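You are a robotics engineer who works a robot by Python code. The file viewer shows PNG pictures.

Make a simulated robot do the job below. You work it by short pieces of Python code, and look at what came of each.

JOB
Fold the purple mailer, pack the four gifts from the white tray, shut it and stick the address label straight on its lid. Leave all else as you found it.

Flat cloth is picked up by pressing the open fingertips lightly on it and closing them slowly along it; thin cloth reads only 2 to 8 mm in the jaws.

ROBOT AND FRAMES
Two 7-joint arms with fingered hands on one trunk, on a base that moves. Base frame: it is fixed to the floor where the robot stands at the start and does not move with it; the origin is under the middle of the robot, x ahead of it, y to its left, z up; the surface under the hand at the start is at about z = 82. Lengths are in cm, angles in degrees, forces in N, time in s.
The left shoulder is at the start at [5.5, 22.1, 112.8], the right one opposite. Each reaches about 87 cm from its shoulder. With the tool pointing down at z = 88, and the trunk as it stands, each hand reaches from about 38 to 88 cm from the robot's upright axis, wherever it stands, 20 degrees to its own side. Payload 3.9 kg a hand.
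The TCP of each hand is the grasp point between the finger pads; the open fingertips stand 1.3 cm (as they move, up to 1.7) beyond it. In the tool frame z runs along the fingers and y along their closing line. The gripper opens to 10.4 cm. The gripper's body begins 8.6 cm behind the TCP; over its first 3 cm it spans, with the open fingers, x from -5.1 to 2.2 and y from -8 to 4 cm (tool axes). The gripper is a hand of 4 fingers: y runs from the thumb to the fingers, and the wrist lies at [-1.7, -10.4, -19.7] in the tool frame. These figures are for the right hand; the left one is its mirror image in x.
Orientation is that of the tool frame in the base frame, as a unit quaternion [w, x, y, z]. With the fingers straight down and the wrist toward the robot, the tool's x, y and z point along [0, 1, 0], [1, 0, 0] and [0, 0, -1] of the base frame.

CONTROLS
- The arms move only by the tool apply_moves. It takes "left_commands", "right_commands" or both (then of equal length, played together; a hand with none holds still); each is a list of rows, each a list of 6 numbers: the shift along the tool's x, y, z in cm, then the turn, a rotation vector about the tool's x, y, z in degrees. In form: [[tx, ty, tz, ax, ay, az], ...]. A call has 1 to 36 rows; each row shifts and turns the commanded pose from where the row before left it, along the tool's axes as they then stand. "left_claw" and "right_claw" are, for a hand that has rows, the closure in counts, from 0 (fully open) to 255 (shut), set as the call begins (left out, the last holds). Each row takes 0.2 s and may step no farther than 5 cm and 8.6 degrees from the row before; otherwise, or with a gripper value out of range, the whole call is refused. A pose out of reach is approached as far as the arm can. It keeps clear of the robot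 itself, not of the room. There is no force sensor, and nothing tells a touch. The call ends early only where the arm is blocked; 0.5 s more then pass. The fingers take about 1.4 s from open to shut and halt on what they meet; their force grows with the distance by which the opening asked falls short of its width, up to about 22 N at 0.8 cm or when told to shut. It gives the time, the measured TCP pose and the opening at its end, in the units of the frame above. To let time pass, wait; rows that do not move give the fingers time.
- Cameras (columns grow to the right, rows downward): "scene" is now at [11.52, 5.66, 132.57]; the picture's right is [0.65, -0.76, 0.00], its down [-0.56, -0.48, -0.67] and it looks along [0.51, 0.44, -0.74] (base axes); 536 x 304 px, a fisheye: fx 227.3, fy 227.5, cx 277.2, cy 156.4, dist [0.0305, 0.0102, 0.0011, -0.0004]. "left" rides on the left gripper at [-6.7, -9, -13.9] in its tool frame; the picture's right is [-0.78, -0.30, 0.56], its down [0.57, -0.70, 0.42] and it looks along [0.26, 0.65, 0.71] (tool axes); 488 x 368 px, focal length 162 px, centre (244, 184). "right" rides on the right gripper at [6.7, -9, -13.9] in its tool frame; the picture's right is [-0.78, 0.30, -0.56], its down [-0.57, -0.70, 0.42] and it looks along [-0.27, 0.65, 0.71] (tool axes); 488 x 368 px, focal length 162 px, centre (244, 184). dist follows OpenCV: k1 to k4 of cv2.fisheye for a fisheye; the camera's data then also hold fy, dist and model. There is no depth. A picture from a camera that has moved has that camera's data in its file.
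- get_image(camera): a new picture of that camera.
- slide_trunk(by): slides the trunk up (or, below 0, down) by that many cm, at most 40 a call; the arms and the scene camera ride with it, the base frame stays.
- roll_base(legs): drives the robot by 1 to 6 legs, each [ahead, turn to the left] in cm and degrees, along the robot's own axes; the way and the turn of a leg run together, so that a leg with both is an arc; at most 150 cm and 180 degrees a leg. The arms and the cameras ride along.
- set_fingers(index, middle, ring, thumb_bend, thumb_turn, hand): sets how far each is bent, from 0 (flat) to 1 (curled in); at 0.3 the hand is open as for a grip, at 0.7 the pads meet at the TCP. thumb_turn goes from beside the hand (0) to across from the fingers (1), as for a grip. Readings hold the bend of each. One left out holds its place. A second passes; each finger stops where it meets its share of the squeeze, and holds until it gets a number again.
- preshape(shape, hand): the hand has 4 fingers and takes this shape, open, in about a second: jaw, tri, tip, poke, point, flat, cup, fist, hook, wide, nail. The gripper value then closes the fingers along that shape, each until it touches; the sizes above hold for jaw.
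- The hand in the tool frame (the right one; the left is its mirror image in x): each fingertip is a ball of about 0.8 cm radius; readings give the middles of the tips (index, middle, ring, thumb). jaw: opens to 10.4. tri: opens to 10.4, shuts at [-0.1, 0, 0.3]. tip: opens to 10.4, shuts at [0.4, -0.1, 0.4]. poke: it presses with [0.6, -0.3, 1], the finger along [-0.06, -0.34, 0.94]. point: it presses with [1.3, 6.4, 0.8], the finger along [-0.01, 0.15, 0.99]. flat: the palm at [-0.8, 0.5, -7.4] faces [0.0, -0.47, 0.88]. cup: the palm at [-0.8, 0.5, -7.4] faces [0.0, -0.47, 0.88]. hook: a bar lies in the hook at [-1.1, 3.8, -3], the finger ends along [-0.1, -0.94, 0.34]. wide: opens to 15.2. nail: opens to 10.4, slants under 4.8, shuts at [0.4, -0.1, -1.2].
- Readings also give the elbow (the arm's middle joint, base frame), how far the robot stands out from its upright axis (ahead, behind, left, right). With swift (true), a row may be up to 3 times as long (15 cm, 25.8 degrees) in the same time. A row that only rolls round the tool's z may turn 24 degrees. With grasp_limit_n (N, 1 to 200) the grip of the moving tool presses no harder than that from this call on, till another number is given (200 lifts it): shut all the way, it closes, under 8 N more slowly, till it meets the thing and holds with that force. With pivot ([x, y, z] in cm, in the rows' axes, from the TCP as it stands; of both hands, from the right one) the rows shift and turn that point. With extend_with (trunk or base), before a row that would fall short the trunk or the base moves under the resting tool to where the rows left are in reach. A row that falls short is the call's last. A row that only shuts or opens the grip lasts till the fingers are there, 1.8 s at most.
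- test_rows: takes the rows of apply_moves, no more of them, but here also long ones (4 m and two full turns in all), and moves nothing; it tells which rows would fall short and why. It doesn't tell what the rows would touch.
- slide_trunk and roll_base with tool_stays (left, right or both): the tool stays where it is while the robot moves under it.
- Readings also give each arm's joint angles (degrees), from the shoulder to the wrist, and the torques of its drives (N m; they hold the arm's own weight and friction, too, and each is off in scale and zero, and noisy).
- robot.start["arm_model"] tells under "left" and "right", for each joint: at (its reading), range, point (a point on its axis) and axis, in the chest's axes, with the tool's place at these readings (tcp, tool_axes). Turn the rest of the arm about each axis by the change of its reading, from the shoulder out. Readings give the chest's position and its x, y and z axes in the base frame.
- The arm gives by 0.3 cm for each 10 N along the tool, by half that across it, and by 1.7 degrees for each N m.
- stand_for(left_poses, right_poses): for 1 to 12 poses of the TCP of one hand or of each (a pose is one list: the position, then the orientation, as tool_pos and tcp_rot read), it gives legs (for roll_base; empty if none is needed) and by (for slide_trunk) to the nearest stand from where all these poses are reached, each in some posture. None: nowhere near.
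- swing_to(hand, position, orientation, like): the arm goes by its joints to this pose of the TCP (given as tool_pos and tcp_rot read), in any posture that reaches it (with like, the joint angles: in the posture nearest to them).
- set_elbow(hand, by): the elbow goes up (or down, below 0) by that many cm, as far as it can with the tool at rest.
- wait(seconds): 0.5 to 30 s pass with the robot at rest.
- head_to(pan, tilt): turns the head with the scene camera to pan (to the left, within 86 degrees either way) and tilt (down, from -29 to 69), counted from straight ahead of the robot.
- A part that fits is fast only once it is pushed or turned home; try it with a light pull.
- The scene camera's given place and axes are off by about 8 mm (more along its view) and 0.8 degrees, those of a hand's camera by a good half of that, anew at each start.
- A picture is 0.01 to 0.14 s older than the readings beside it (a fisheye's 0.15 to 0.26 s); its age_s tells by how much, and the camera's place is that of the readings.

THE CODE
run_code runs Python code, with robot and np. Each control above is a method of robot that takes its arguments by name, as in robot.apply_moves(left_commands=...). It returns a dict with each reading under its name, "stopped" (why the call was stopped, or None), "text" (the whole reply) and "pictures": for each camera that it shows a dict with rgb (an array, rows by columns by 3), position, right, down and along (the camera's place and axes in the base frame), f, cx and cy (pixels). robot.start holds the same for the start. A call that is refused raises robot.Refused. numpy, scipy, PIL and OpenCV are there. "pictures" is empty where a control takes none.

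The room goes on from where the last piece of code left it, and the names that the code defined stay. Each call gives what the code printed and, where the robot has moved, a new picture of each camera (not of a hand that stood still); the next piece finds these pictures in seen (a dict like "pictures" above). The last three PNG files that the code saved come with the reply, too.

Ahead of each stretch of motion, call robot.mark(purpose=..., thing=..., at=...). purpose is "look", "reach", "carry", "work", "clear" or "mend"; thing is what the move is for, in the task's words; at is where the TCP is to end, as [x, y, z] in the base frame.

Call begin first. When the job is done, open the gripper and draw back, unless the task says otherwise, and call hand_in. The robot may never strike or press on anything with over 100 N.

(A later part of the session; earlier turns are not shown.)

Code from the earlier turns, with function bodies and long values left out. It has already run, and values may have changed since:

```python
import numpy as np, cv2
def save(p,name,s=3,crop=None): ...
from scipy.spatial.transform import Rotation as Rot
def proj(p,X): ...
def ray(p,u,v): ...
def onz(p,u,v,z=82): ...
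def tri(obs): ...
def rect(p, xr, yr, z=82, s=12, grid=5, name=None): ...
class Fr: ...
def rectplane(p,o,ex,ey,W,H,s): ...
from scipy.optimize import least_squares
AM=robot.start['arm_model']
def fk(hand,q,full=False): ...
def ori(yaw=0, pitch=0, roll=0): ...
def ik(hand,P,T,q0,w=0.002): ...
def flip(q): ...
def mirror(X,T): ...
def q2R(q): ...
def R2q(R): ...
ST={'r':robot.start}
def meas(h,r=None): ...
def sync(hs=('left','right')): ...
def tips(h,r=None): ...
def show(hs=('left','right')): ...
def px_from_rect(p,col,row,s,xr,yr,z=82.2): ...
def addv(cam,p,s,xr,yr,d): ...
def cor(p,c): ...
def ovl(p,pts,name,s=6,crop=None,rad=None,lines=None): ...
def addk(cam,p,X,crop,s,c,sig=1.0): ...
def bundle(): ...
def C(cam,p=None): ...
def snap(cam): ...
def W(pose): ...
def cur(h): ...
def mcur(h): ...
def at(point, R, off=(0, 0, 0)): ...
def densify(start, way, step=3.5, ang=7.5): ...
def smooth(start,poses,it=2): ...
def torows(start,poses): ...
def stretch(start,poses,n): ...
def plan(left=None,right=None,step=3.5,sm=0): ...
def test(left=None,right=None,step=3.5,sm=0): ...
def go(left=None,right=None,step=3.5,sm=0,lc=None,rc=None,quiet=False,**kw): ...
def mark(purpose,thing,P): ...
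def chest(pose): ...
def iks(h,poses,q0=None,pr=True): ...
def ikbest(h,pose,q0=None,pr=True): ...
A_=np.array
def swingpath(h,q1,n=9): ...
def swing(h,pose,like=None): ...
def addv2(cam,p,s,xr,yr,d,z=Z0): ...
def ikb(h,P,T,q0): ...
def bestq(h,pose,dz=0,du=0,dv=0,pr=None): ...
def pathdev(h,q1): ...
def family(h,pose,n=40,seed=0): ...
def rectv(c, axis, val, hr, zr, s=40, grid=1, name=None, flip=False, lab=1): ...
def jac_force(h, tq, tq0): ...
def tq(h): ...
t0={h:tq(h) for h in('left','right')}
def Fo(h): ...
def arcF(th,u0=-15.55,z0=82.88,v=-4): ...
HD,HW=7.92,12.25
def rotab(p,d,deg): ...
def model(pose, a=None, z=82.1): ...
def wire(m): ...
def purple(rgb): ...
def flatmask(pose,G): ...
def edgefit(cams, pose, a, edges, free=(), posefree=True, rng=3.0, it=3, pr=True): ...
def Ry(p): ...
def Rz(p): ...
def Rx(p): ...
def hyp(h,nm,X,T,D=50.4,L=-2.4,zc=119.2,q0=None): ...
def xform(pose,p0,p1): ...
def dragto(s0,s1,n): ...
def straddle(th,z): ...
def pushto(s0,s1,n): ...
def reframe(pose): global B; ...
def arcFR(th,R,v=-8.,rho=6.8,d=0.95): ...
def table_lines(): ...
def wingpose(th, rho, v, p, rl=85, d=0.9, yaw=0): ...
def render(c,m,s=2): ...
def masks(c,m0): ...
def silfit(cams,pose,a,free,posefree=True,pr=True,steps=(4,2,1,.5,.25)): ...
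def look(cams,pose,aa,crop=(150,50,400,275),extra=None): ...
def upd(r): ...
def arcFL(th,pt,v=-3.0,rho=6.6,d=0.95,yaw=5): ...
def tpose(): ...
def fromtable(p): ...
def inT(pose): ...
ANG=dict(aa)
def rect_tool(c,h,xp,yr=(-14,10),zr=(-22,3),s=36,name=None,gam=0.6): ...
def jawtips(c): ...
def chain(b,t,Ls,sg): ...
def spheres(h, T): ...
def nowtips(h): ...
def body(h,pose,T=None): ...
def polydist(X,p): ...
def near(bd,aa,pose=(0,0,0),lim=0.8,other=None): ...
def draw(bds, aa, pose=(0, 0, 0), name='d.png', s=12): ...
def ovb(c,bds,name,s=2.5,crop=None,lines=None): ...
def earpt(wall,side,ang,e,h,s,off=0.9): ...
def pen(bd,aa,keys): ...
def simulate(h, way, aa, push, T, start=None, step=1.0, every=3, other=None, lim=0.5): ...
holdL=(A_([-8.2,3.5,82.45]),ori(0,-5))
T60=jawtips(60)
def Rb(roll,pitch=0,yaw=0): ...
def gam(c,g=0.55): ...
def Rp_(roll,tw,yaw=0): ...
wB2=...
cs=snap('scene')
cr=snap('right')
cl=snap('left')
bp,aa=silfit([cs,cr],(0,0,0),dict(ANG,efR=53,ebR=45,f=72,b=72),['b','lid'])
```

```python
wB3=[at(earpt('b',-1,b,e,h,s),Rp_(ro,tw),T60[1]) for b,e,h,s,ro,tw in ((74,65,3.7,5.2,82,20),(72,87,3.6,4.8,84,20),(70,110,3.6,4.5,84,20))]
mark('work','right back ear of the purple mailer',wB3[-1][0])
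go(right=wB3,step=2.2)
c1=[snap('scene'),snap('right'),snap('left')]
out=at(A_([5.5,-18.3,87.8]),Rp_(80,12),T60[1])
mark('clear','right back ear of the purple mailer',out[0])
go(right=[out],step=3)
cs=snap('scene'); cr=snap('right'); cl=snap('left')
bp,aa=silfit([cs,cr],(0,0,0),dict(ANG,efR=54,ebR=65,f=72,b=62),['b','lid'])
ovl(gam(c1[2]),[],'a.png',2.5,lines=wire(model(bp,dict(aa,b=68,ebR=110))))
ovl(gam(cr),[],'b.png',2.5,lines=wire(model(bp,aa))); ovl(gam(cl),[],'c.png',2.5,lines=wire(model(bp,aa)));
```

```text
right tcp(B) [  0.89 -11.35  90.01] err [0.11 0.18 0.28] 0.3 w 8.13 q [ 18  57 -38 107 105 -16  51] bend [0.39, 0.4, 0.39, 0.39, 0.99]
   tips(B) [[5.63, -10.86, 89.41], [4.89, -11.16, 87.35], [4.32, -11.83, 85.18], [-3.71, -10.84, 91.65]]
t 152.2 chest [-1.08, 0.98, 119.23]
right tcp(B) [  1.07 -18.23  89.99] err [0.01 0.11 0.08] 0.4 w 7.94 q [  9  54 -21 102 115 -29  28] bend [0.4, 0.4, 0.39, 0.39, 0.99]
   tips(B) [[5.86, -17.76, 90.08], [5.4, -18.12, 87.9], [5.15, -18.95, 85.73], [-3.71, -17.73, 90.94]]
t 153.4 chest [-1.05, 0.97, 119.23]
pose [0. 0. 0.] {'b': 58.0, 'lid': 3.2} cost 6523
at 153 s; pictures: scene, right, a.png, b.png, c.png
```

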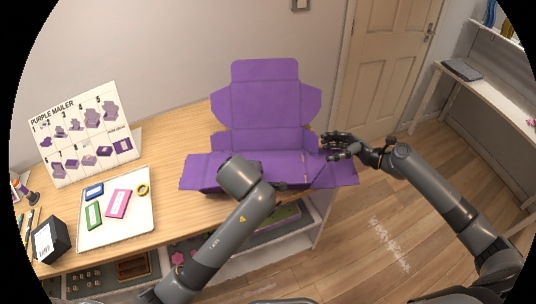

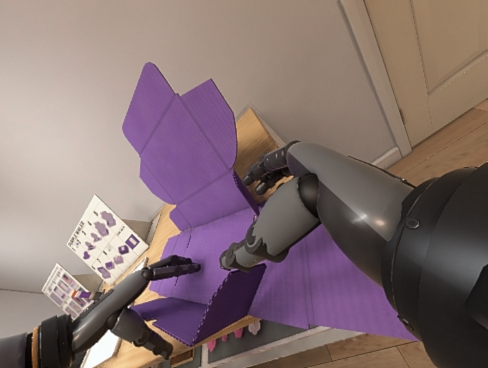

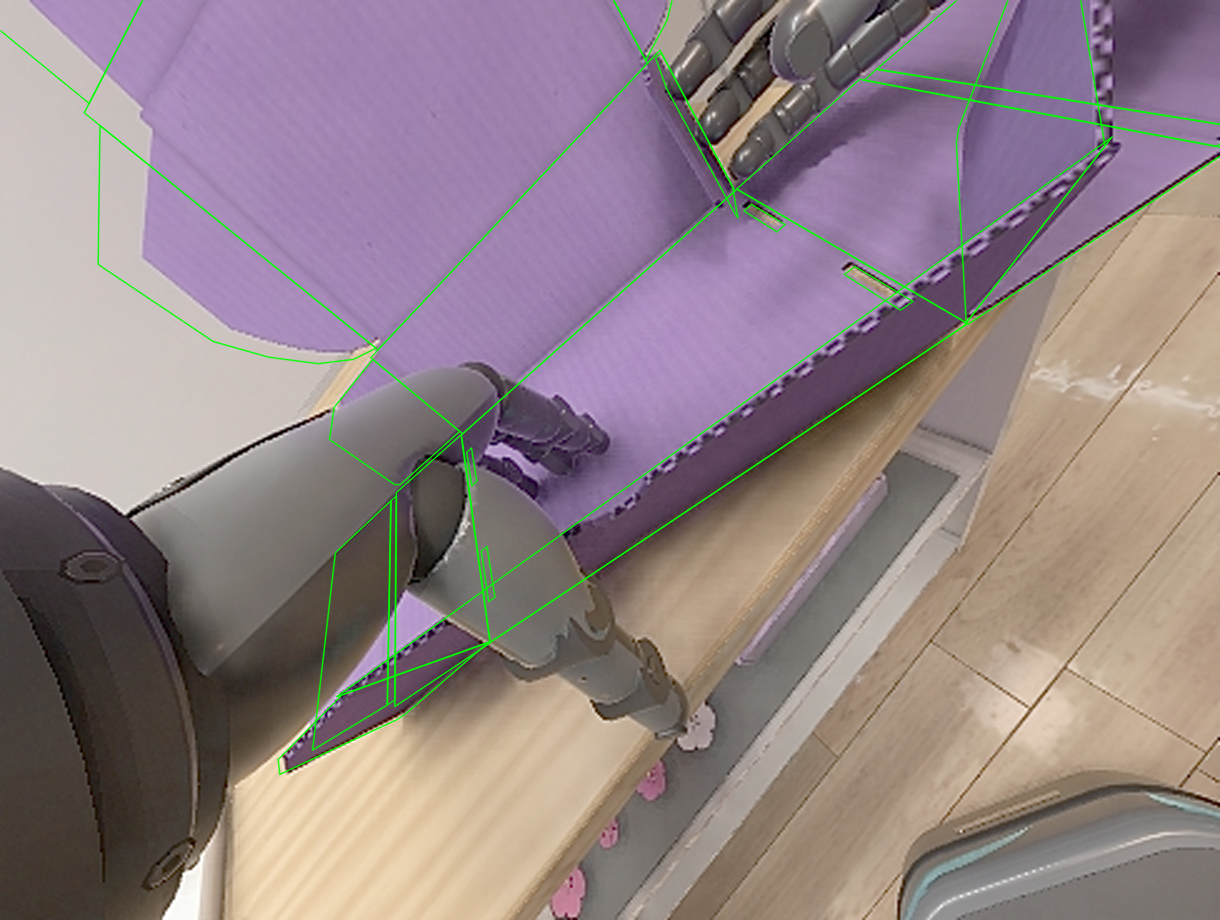

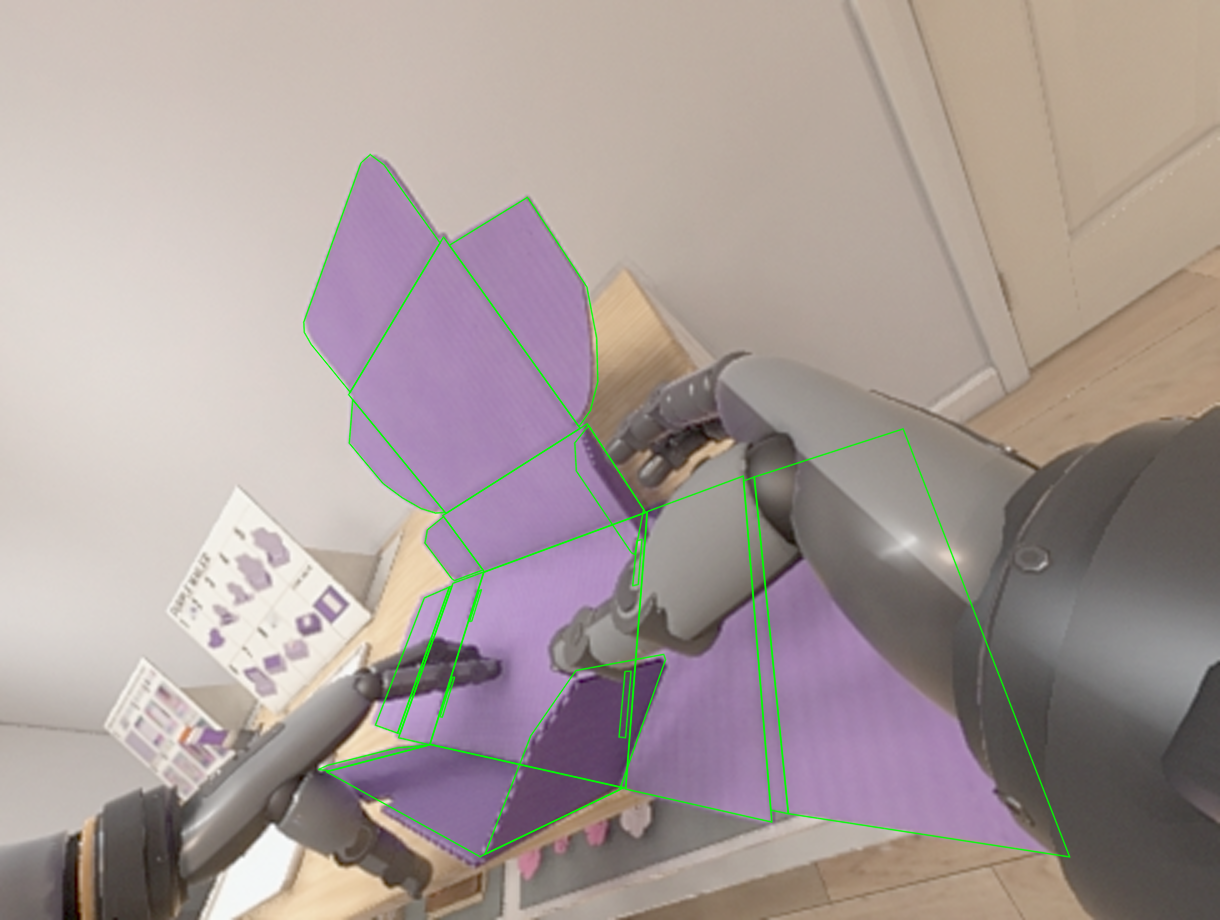

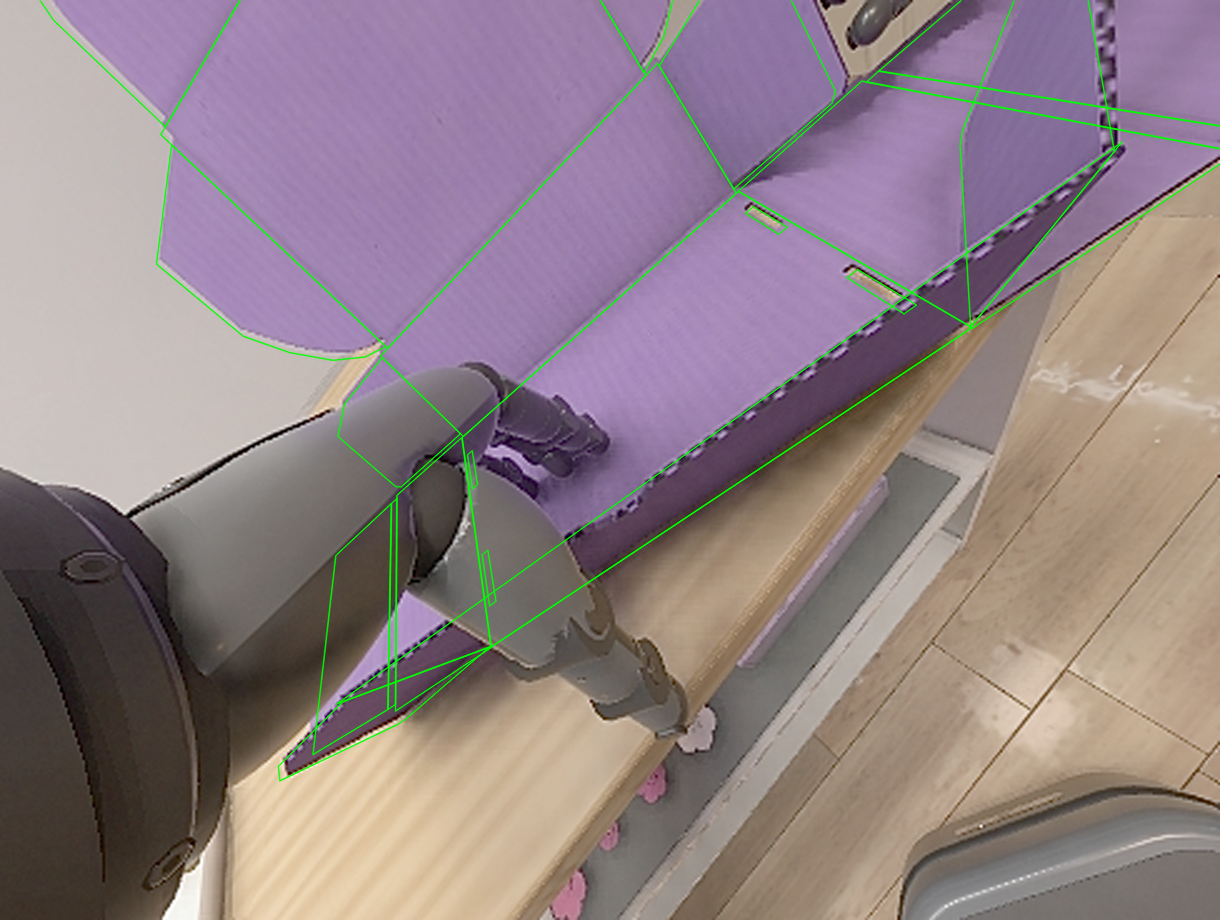

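```python
ANG=dict(b=58,lid=2,f=71,efR=55,ebR=57,efL=-6)
def sidept(side,o,beta,d,u=0,off=0.9,sfrac=0.5):
    D=lambda a:A_([0,side*np.cos(np.radians(a)),np.sin(np.radians(a))])
    return A_([u,side*HW,82.1])+7.85*D(o)+0.7*D(o+beta*sfrac)+d*D(o+beta)-off*D(o+beta+90)
def sang(side,o,beta): n='R' if side<0 else 'L'; return {'o'+n:o,'s'+n:beta/2,'i'+n:beta/2}
T70=jawtips(70)
wS=[at(A_([4.5,-26,87]),Rp_(76,-5),T70[0]),at(A_([3.5,-31,83.5]),Rp_(76,-15),T70[0]),at(A_([3,-30.5,80.6]),Rp_(78,-20),T70[0]),at(A_([2.6,-26.6,80.7]),Rp_(78,-22),T70[0])]
arc=((8,0,5.4,2.2,76,-26),(25,2,5.2,1.4,72,-36),(45,5,5.0,0.4,66,-50),(65,10,4.9,-0.8,58,-66),(84,18,4.9,-1.8,48,-80))
wS2=[at(sidept(-1,o,be,d,u),Rp_(ro,tw),T70[0]) for o,be,d,u,ro,tw in arc]
a2=simulate('right',wS,ANG,{},70,other=body('left',holdL,0),every=2,lim=1.0)
for (o,be,d,u,ro,tw),p in zip(arc,wS2):
    print(o,p[0].round(1),near(body('right',p,70),dict(ANG,efR=max(55,o+5),ebR=max(57,o),**sang(-1,o,be)),other=body('left',holdL,0)))
test(right=wS+wS2)
for p in (wS[2],wS2[0],wS2[2],wS2[-1],at(sidept(-1,90,90,5,-2.3),Rp_(22,-90),T70[0])): bestq('right',p,pr='s')
print(AM['right']['range'])
```

```text
0 [  1.  -19.2  89.5] {} {}
2 [  0.8 -20.8  88.6] {} {}
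4 [  0.6 -22.5  87.8] {} {}
6 [  0.4 -24.2  86.9] {} {'iR': (0.7, 'ring3')}
8 [  0.2 -25.8  86.1] {} {'iR': (0.1, 'ring3')}
10 [  0.  -27.4  85.1] {} {'iR': (-0.7, 'ring3')}
12 [ -0.2 -28.9  83.9] {} {'iR': (0.2, 'th3')}
14 [ -0.4 -30.4  82.7] {} {'iR': (0.7, 'mid3')}
16 [ -0.6 -31.8  81.5] {} {}
18 [ -0.7 -31.6  79.8] {} {}
20 [ -0.9 -31.3  78.2] {} {}
22 [ -1.  -29.4  78.2] {} {'iR': (0.6, 'ix3')}
24 [ -1.2 -27.5  78.2] {} {'iR': (-0.2, 'ix2')}
8 [ -1.4 -27.2  80.4] {'iR': (-0.6, 'ix2')}
25 [ -1.6 -26.4  84.1] {'iR': (-0.1, 'ix2')}
45 [ -1.7 -24.2  87.8] {'iR': (-0.0, 'ix3')}
65 [ -1.7 -20.6  90.7] {'iR': (-0.0, 'ix3')}
84 [ -1.5 -16.2  92.4] {'iR': (-0.0, 'ix3')}
20 rows: every row is in reach
right fingertips at the last pose, as now bent (base frame): [[54.8, -5.3, 95.9], [57.0, -5.5, 95.6], [59.3, -5.8, 95.6], [54.6, -11.9, 88.8]]
s r [ 29  45 -76  36  28  76 101] 0.0 0.1 elb [-35. -42. 101.]
s r [ 23  51 -65  54  20  67  95] 0.0 0.05 elb [-37. -45. 101.]
s r [ 23  59 -58  69  11  65  80] 0.0 0.03 elb [-37. -48. 105.]
s r [ 36  61 -61  77  -7  61  70] 0.0 0.02 elb [-33. -48. 108.]
s r [ 51  59 -69  78 -35  53  86] 0.0 0.03 elb [-29. -45. 112.]
[[-66.0, 170.0], [-23.0, 147.0], [-147.0, 147.0], [2.0, 144.0], [-164.0, 164.0], [-115.0, 115.0], [-172.0, 172.0]]
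at 153 s; pictures: scene
```

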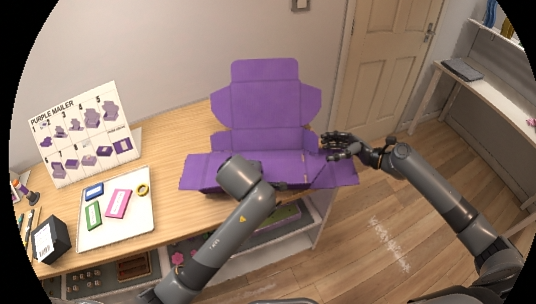

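```python
def qpath(h,way,start=None,q0=None,every=3,step=3.5):
    q=A_(ST['r'][h+'_joint angles']) if q0 is None else A_(q0,float); rg=A_(AM[h]['range']); L=densify(start or cur(h),way,step); mid=rg.mean(1); half=(rg[:,1]-rg[:,0])/2
    for i,p in enumerate(L):
        P,T=chest(p); qq=q.copy()
        def f(x):
            p_,t_=fk(h,x); return np.r_[3*(p_-P),np.degrees(Rot.from_matrix(t_@T.T).as_rotvec()),0.02*(x-qq),0.3*((x-mid)/half)**5]
        r=least_squares(f,np.clip(q,rg[:,0]+1.1,rg[:,1]-1.1),bounds=(rg[:,0]+1,rg[:,1]-1),max_nfev=40); q=r.x
        if i%every==0 or i==len(L)-1: print('  ',i,q.round().astype(int),round(np.linalg.norm(r.fun[:6])/3,2))
    return q
wS=[at(A_([3.5,-27,89.5]),Rp_(78,0,-10),T70[0]),at(A_([0,-31,86]),Rp_(80,-8,-22),T70[0]),at(A_([-3,-31,80.5]),Rp_(84,-12,-30),T70[0]),at(A_([-4.6,-27.0,80.6]),Rp_(84,-14,-30),T70[0])]
arc=((8,0,5.9,-4.6,82,-17,-30),(25,2,5.4,-4.2,76,-26,-28),(45,5,5.0,-3.6,68,-40,-24),(65,10,4.9,-3.0,58,-56,-18),(84,18,4.9,-2.5,46,-72,-10))
wS2=[at(sidept(-1,o,be,d,u),Rp_(ro,tw,yw),T70[0]) for o,be,d,u,ro,tw,yw in arc]
a2=simulate('right',wS,ANG,{},70,other=body('left',holdL,0),every=2,lim=2.0)
for (o,be,d,u,ro,tw,yw),p in zip(arc,wS2):
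    print(o,p[0].round(1),near(body('right',p,70),dict(ANG,efR=max(55,o+5),ebR=max(57,o),**sang(-1,o,be)),other=body('left',holdL,0),lim=1.5))
test(right=wS+wS2)
qpath('right',wS+wS2+[at(sidept(-1,90,90,5,-2.3),Rp_(22,-90),T70[0]),(A_([-1.1,-12,86]),ori(90,0))])
```

```text
0 [  0.8 -19.3  89.8] {} {'efR': (1.8, 'th3'), 'ebR': (2.0, 'ix3')}
2 [  0.4 -21.1  89.4] {} {}
4 [ -0.1 -23.   89.1] {} {}
6 [ -0.6 -24.9  88.8] {} {}
8 [ -1.  -26.8  88.5] {} {}
10 [ -1.9 -27.7  87.4] {} {'iR': (1.4, 'ring3')}
12 [ -2.9 -28.6  86.2] {} {'iR': (1.5, 'ring3')}
14 [ -3.8 -29.5  85. ] {} {'iR': (1.5, 'th3')}
16 [ -4.6 -29.9  83.6] {} {'iR': (0.7, 'th3')}
18 [ -5.4 -29.7  81.9] {} {'iR': (1.4, 'th3')}
20 [ -6.1 -29.5  80.2] {} {'iR': (1.7, 'ix3')}
22 [ -6.9 -29.4  78.6] {} {}
24 [ -7.5 -27.8  78.6] {} {'iR': (0.9, 'ix3')}
26 [ -8.1 -26.2  78.5] {} {'iR': (0.5, 'ix3')}
27 [ -8.4 -25.4  78.5] {} {'iR': (0.3, 'ix3'), 'table': (1.5, 'ix3')}
8 [ -8.4 -25.3  81. ] {'iR': (-0.2, 'ix3'), 'table': (1.4, 'mid3')}
25 [ -7.8 -24.4  84.6] {'iR': (-0.0, 'ix3')}
45 [ -6.8 -22.6  88.1] {'iR': (-0.0, 'ix3')}
65 [ -5.3 -19.9  90.9] {'iR': (-0.0, 'ix3')}
84 [ -3.5 -16.2  92.5] {'iR': (-0.0, 'ix3')}
22 rows: every row is in reach
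right fingertips at the last pose, as now bent (base frame): [[54.2, -5.4, 95.9], [56.2, -6.1, 95.4], [58.3, -7.1, 95.2], [51.5, -11.8, 89.1]]
   0 [  3  53 -16 102 116 -29  21] 0.0
   3 [-12  40   1 102 121 -32  -3] 0.0
   6 [-18  16  13  92 126 -42 -33] 0.01
   9 [-23  13   9 102 123 -38 -36] 0.0
   12 [-22  19   8 111 117 -37 -38] 0.0
   15 [-17  25   7 113 112 -42 -42] 0.0
   18 [ -7  31   4 111 109 -51 -46] 0.0
   21 [  5  35  -1 107 106 -60 -51] 0.0
   24 [ 19  38 -12 100 100 -69 -55] 0.0
   27 [ 31  38 -24  96  90 -76 -55] 0.0
   29 [ 35  39 -33  96  79 -78 -47] 0.0
at 153 s; pictures: scene
```

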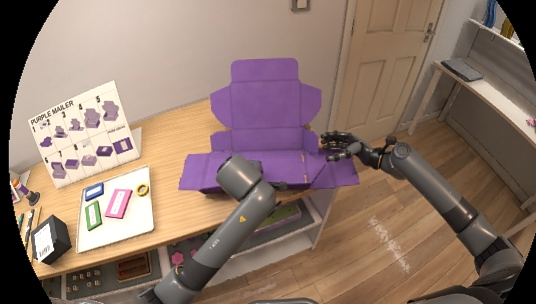

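```python
mark('reach','right side wall of the purple mailer',wS[-1][0])
go(right=wS,rc=70,sm=1)
t0['right']=tq('right')
mark('work','right side wall of the purple mailer',wS2[-1][0])
go(right=wS2[:4],step=2.5)
cs=snap('scene'); cr=snap('right'); cl=snap('left')
aa=dict(ANG,efR=75,ebR=70,**sang(-1,65,10))
bp,aa=silfit([cs,cr],(0,0,0),aa,['b','oR','iR'])
look([gam(cs),gam(cr),gam(cl)],bp,aa,crop=(160,50,420,260)); show(('left',))
```

```text
right tcp(B) [ -8.21 -25.33  78.73] err [0.22 0.09 0.2 ] 0.3 w 7.74 q [-22  13   9  96 127 -40 -38] bend [0.41, 0.41, 0.41, 0.4, 0.99]
   tips(B) [[-4.35, -26.81, 80.8], [-3.89, -27.36, 78.68], [-3.72, -28.21, 76.51], [-12.02, -22.96, 77.61]]
t 155.7 chest [-0.82, 0.9, 119.21]
right tcp(B) [ -5.29 -19.84  90.98] err [0.06 0.04 0.1 ] 0.3 w 7.58 q [-10  32   4 113 112 -46 -46] bend [0.41, 0.41, 0.41, 0.4, 0.99]
   tips(B) [[-2.95, -17.83, 94.44], [-1.3, -18.99, 93.48], [0.21, -20.56, 92.62], [-8.3, -20.74, 87.58]]
t 158.1 chest [-0.79, 1.11, 119.18]
pose [ 0.19  0.   -0.6 ] {'b': 49.5, 'oR': 65.0, 'iR': 7.0} cost 2823
left tcp(B) [-8.14  3.25 83.77] err [ 0.06 -0.25  1.32] 2.9 w 10.41 q [  8  13 -41 115  -8 -87  43] bend [0.3, 0.3, 0.3, 0.3, 0.98]
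   tips(B) [[-2.27, 2.01, 83.25], [-2.18, 4.41, 83.15], [-2.21, 6.82, 83.45], [-14.23, 3.26, 83.94]]
t 158.1 chest [-0.79, 1.11, 119.18]
at 158 s; pictures: scene, right, a.png, b.png, c.png
```

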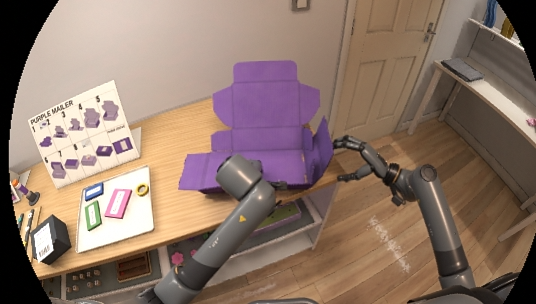

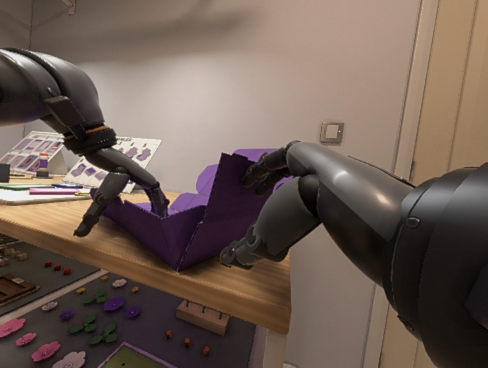

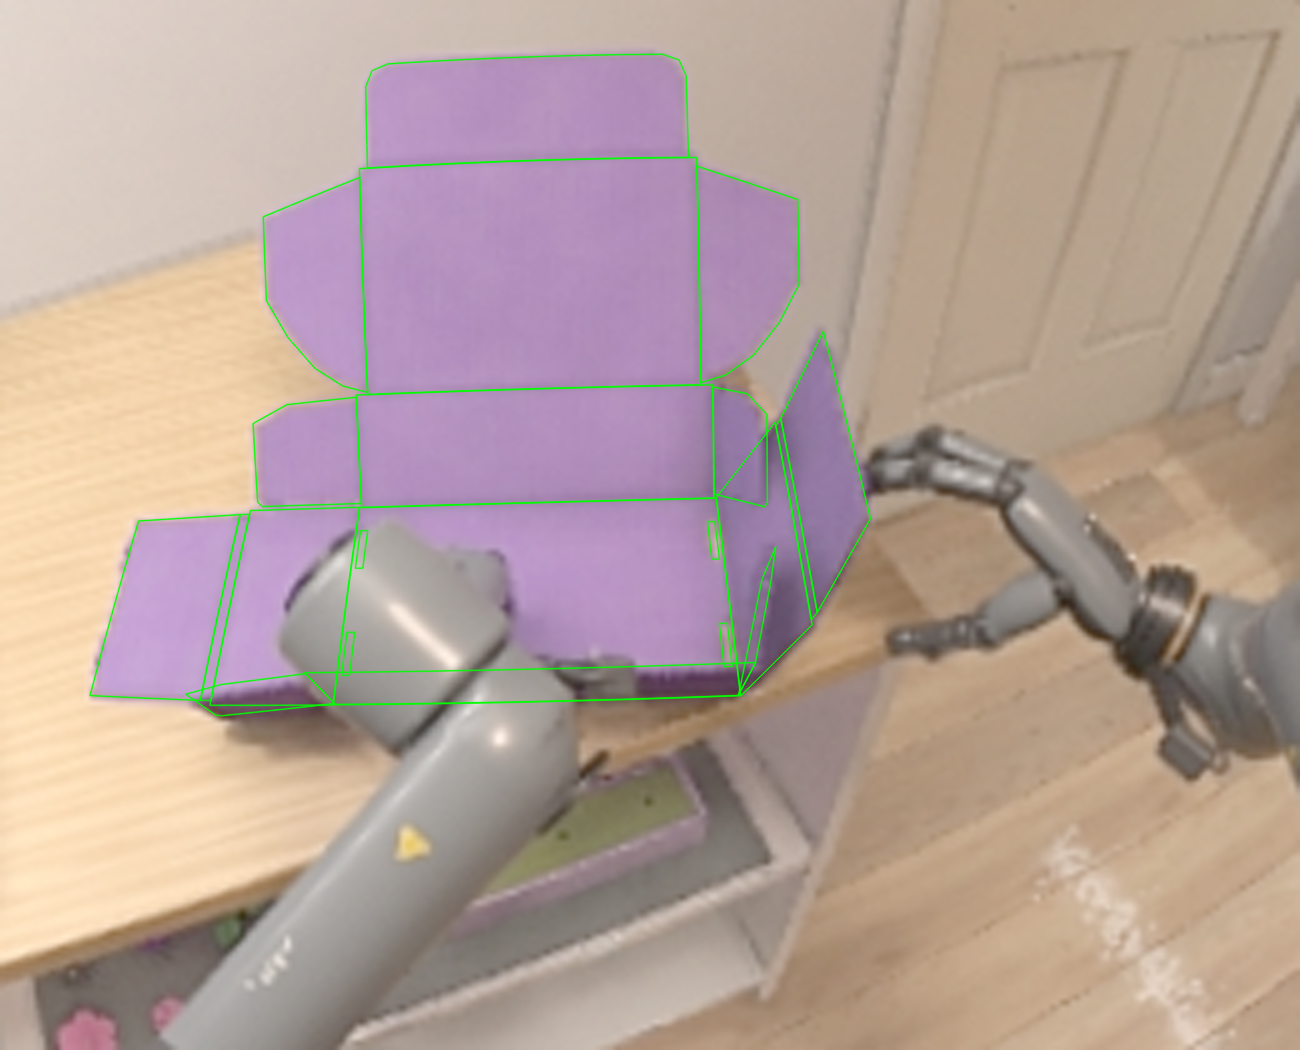

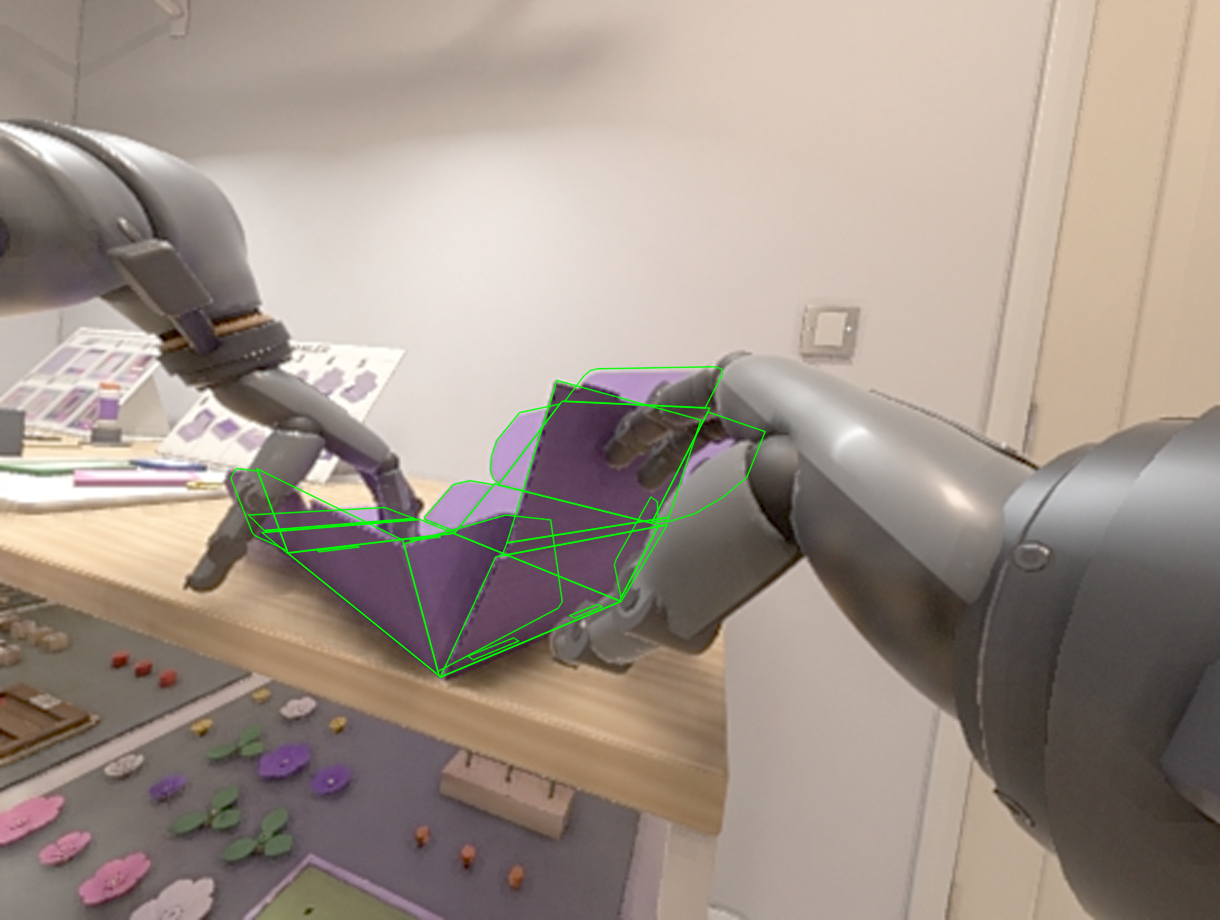

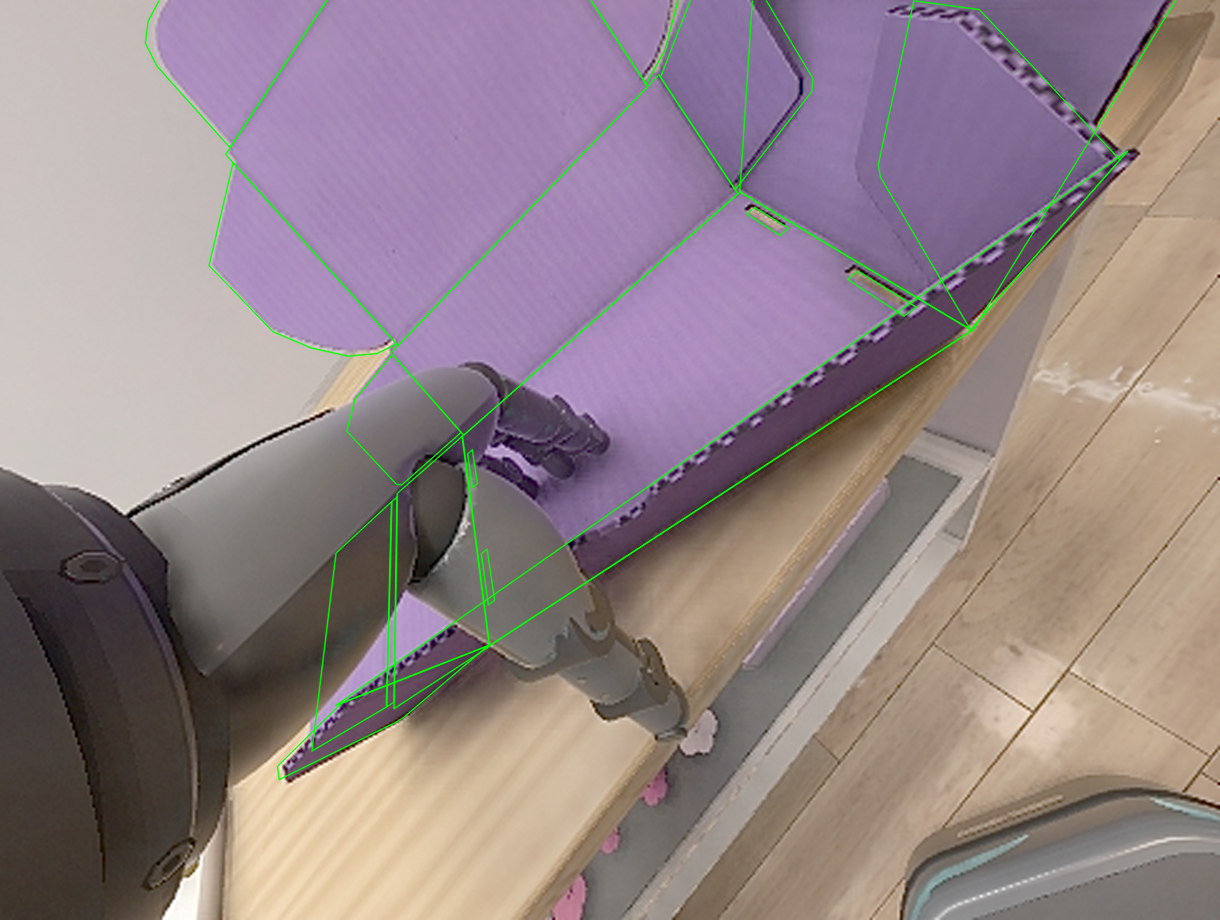

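```python
def tiptips(c):
    T=jawtips(c); s=c/255.; T[0,0]=1.2-.8*s; T[3,0]=.4*s; T[1]=[-1.15,-.44,-4.62]; T[2]=[-2.97,-.75,-5.3]; return T
def two(h,ix,th,zdir,tf=tiptips,i=0):
    # pose and claw that put finger i at ix and the thumb at th, tool z as near to zdir as that allows
    ix,th=A_(ix,float),A_(th,float); d=np.linalg.norm(ix-th); cs_=np.arange(0,256); ds=A_([np.linalg.norm(tf(c)[i]-tf(c)[3]) for c in cs_]); c=int(cs_[abs(ds-d).argmin()])
    T=tf(c)*([-1,1,1] if h=='left' else [1,1,1])
    def fr(a,z):
        a=a/np.linalg.norm(a); z=z-a*(a@z); z/=np.linalg.norm(z); return np.c_[a,z,np.cross(a,z)]
    R=fr(ix-th,A_(zdir,float))@fr(T[i]-T[3],A_([0,0,1.])).T
    return ((ix+th)/2-R@((T[i]+T[3])/2),R),c
def zd(roll,fw=0): return A_([np.sin(np.radians(fw)),np.sin(np.radians(roll)),-np.cos(np.radians(roll))])
def bpt(b,h,v,off=0.9): a=np.radians(b); return A_([HD+h*np.cos(a)+off*np.sin(a),v,82.1+h*np.sin(a)-off*np.cos(a)])
holdL2=(A_([-5.95,3.3,83.75]),ori(0,-5)); bl2=body('left',holdL2,110)
print('left',near(bl2,dict(ANG,f=90,b=90)))
KS=[(50,71,88,8,bpt(50,5.8,-10.3),sidept(-1,88,8,2.6,2.8),78),
    (70,80,89,10,bpt(70,5.7,-10.3),sidept(-1,89,10,3.4,1.2),78),
    (90,90,90,12,bpt(90,5.7,-10.3),sidept(-1,90,12,3.9,-0.5),78),
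    (90,90,90,40,bpt(90,5.7,-10.5,1.0),sidept(-1,90,40,4.2,-0.8),78),
    (90,90,90,70,bpt(90,5.7,-10.7,1.3),sidept(-1,90,70,4.2,-1),76),
    (90,90,90,97,bpt(90,5.7,-10.7,1.4),sidept(-1,90,97,4.0,-1),70),
    (90,90,90,100,A_([9.3,-13.4,88]),sidept(-1,90,100,4.0,-1),55),
    (90,90,90,103,A_([4.5,-13.25,88.2]),sidept(-1,90,103,4.0,-1),35),
    (90,90,90,110,A_([1.5,-13.25,88]),sidept(-1,90,110,4.0,-1),20),
    (90,90,90,140,A_([0.5,-13.25,86.6]),sidept(-1,90,140,4.0,-1),5),
    (90,90,90,178,A_([-0.3,-13.25,86.2]),sidept(-1,90,178,3.8,-1),0)]
PS=[]
for b,f,o,be,ix,th,ro in KS:
    p,c=two('right',ix,th,zd(ro)); PS.append(p)
    print(b,be,'claw',c,p[0].round(1),'y',p[1][:,1].round(2),'z',p[1][:,2].round(2),near(body('right',p,tiptips(c)),dict(ANG,b=b,f=f,efR=90,ebR=90,**sang(-1,o,be)),other=bl2,lim=.6))
qpath('right',PS,every=3);
```

```text
left {'base': (0.0, 'mid3'), 'f': (0.2, 'th1'), 'table': (0.2, 'mid3')}
50 8 claw 0 [  7.3 -12.   89.2] y [ 0.71  0.19 -0.67] z [-0.27  0.96 -0.01] {'b': (-0.2, 'ix3'), 'ebR': (0.0, 'ix3'), 'iR': (-0.1, 'th3')}
70 10 claw 0 [  5.7 -11.8  90.2] y [ 0.73  0.16 -0.66] z [-0.25  0.97 -0.04] {'b': (-0.0, 'ix3'), 'ebR': (0.2, 'ix3'), 'iR': (-0.0, 'th3')}
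90 12 claw 6 [  3.9 -11.6  90.8] y [ 0.74  0.13 -0.66] z [-0.22  0.97 -0.05] {'b': (-0.0, 'ix3'), 'ebR': (0.3, 'ix3'), 'oR': (0.3, 'ix3'), 'iR': (-0.0, 'th3')}
90 40 claw 5 [  3.7 -10.6  90.7] y [ 0.77 -0.08 -0.64] z [-0.05  0.98 -0.18] {'b': (0.1, 'ix3'), 'ebR': (0.1, 'ix3'), 'oR': (0.1, 'ix3'), 'sR': (0.4, 'mid2'), 'iR': (-0.0, 'th3')}
90 70 claw 8 [ 3.8 -9.8 89.9] y [ 0.82 -0.25 -0.51] z [ 0.11  0.95 -0.3 ] {'b': (0.2, 'ix3'), 'ebR': (-0.2, 'mid2'), 'oR': (-0.3, 'mid2'), 'sR': (0.0, 'mid2'), 'iR': (-0.0, 'th3')}
90 97 claw 19 [ 3.9 -9.5 88.9] y [ 0.88 -0.32 -0.35] z [ 0.17  0.9  -0.4 ] {'b': (0.3, 'ix3'), 'ebR': (-0.3, 'mid2'), 'wR': (0.5, 'ix1'), 'oR': (-0.5, 'mid2'), 'sR': (0.3, 'mid3'), 'iR': (0.0, 'th3')}
90 100 claw 0 [  3.8 -11.   89. ] y [ 0.8  -0.54 -0.27] z [ 0.25  0.71 -0.66] {'wR': (0.4, 'ix2'), 'iR': (-0.0, 'th3')}
90 103 claw 94 [  1.3 -10.8  89.3] y [ 0.6  -0.75 -0.28] z [ 0.14  0.44 -0.89] {'ebR': (0.3, 'ix3'), 'oR': (0.1, 'ix3'), 'iR': (0.0, 'th3')}
90 110 claw 137 [ -0.2 -10.7  89.1] y [ 0.31 -0.91 -0.27] z [ 0.02  0.29 -0.96] {'ebR': (0.3, 'ix3'), 'oR': (0.1, 'ix3'), 'sR': (0.5, 'mid2'), 'iR': (0.0, 'th3')}
90 140 claw 166 [ -0.7 -11.   87.4] y [ 0.21 -0.96 -0.19] z [-0.03  0.18 -0.98] {'efR': (0.3, 'ring2'), 'ebR': (0.3, 'ix3'), 'oR': (-0.5, 'mid2'), 'sR': (-0.5, 'mid2'), 'iR': (-0.0, 'mid3')}
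90 178 claw 227 [ -1.1 -12.   86.5] y [ 0.2  -0.98  0.04] z [ 0.01 -0.04 -1.  ] {'efR': (-0.1, 'ring2'), 'ebR': (0.5, 'ix3'), 'oR': (-0.6, 'mid3'), 'sR': (-0.6, 'mid3'), 'iR': (-0.1, 'mid3')}
   0 [ -8  35   1 112 109 -43 -35] 0.0
   3 [  1  42  -8 108 102 -40  -5] 0.0
   6 [ 12  44 -16 100 100 -43  20] 0.0
   9 [ 23  42 -22  88 102 -52  38] 0.0
   12 [ 34  37 -25  71 107 -62  52] 0.0
   15 [ 23  46 -28  97  93 -47  72] 0.01
   18 [ 15  42 -30 109  50 -40  98] 0.01
   21 [ 13  37 -32 111  27 -46 103] 0.0
   24 [ 19  35 -36 114  16 -71 111] 0.0
   27 [ 29  30 -41 111  17 -97 115] 0.0
   30 [  44   31  -50  103   35 -114  134] 0.01
   33 [  61   34  -71   97   52 -114  150] 0.01
   34 [  67   33  -80   95   57 -114  154] 0.0
at 158 s; pictures: none, as the robot has not moved
```

```python
mark('work','right side wall of the purple mailer',cur('right')[0])
upd(robot.set_fingers(index=0.48,middle=0.97,ring=0.97,thumb_bend=0.22,hand='right'))
show(('right',)); TK=nowtips('right'); print(TK.round(2))
cs=snap('scene'); cr=snap('right'); cl=snap('left')
rect_tool(cs,'right',-1.1,name='a.png',yr=(-12,10),zr=(-14,3),s=45)
ovb(gam(cs),[body('right',mcur('right'))],'b.png',10,(310,120,400,200))
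ovb(gam(cr),[],'c.png',2.5)
```

```text
right tcp(B) [ -5.3  -19.79  91.05] err [0.05 0.09 0.17] 0.5 w 8.41 q [-10  32   4 113 112 -46 -45] bend [0.51, 0.83, 0.83, 0.24, 0.99]
   tips(B) [[-3.75, -18.12, 93.55], [-5.95, -22.55, 90.94], [-4.87, -23.77, 90.01], [-9.53, -21.74, 86.38]]
t 160.3 chest [-0.76, 1.11, 119.18]
[[ 0.99  3.2   0.44]
 [-1.06 -1.18 -2.35]
 [-2.91 -1.42 -2.57]
 [-0.3  -6.58 -0.23]]
cam in tool [ 59.   13.2 -21.5]
at 161 s; pictures: scene, right, left, a.png, b.png, c.png
```

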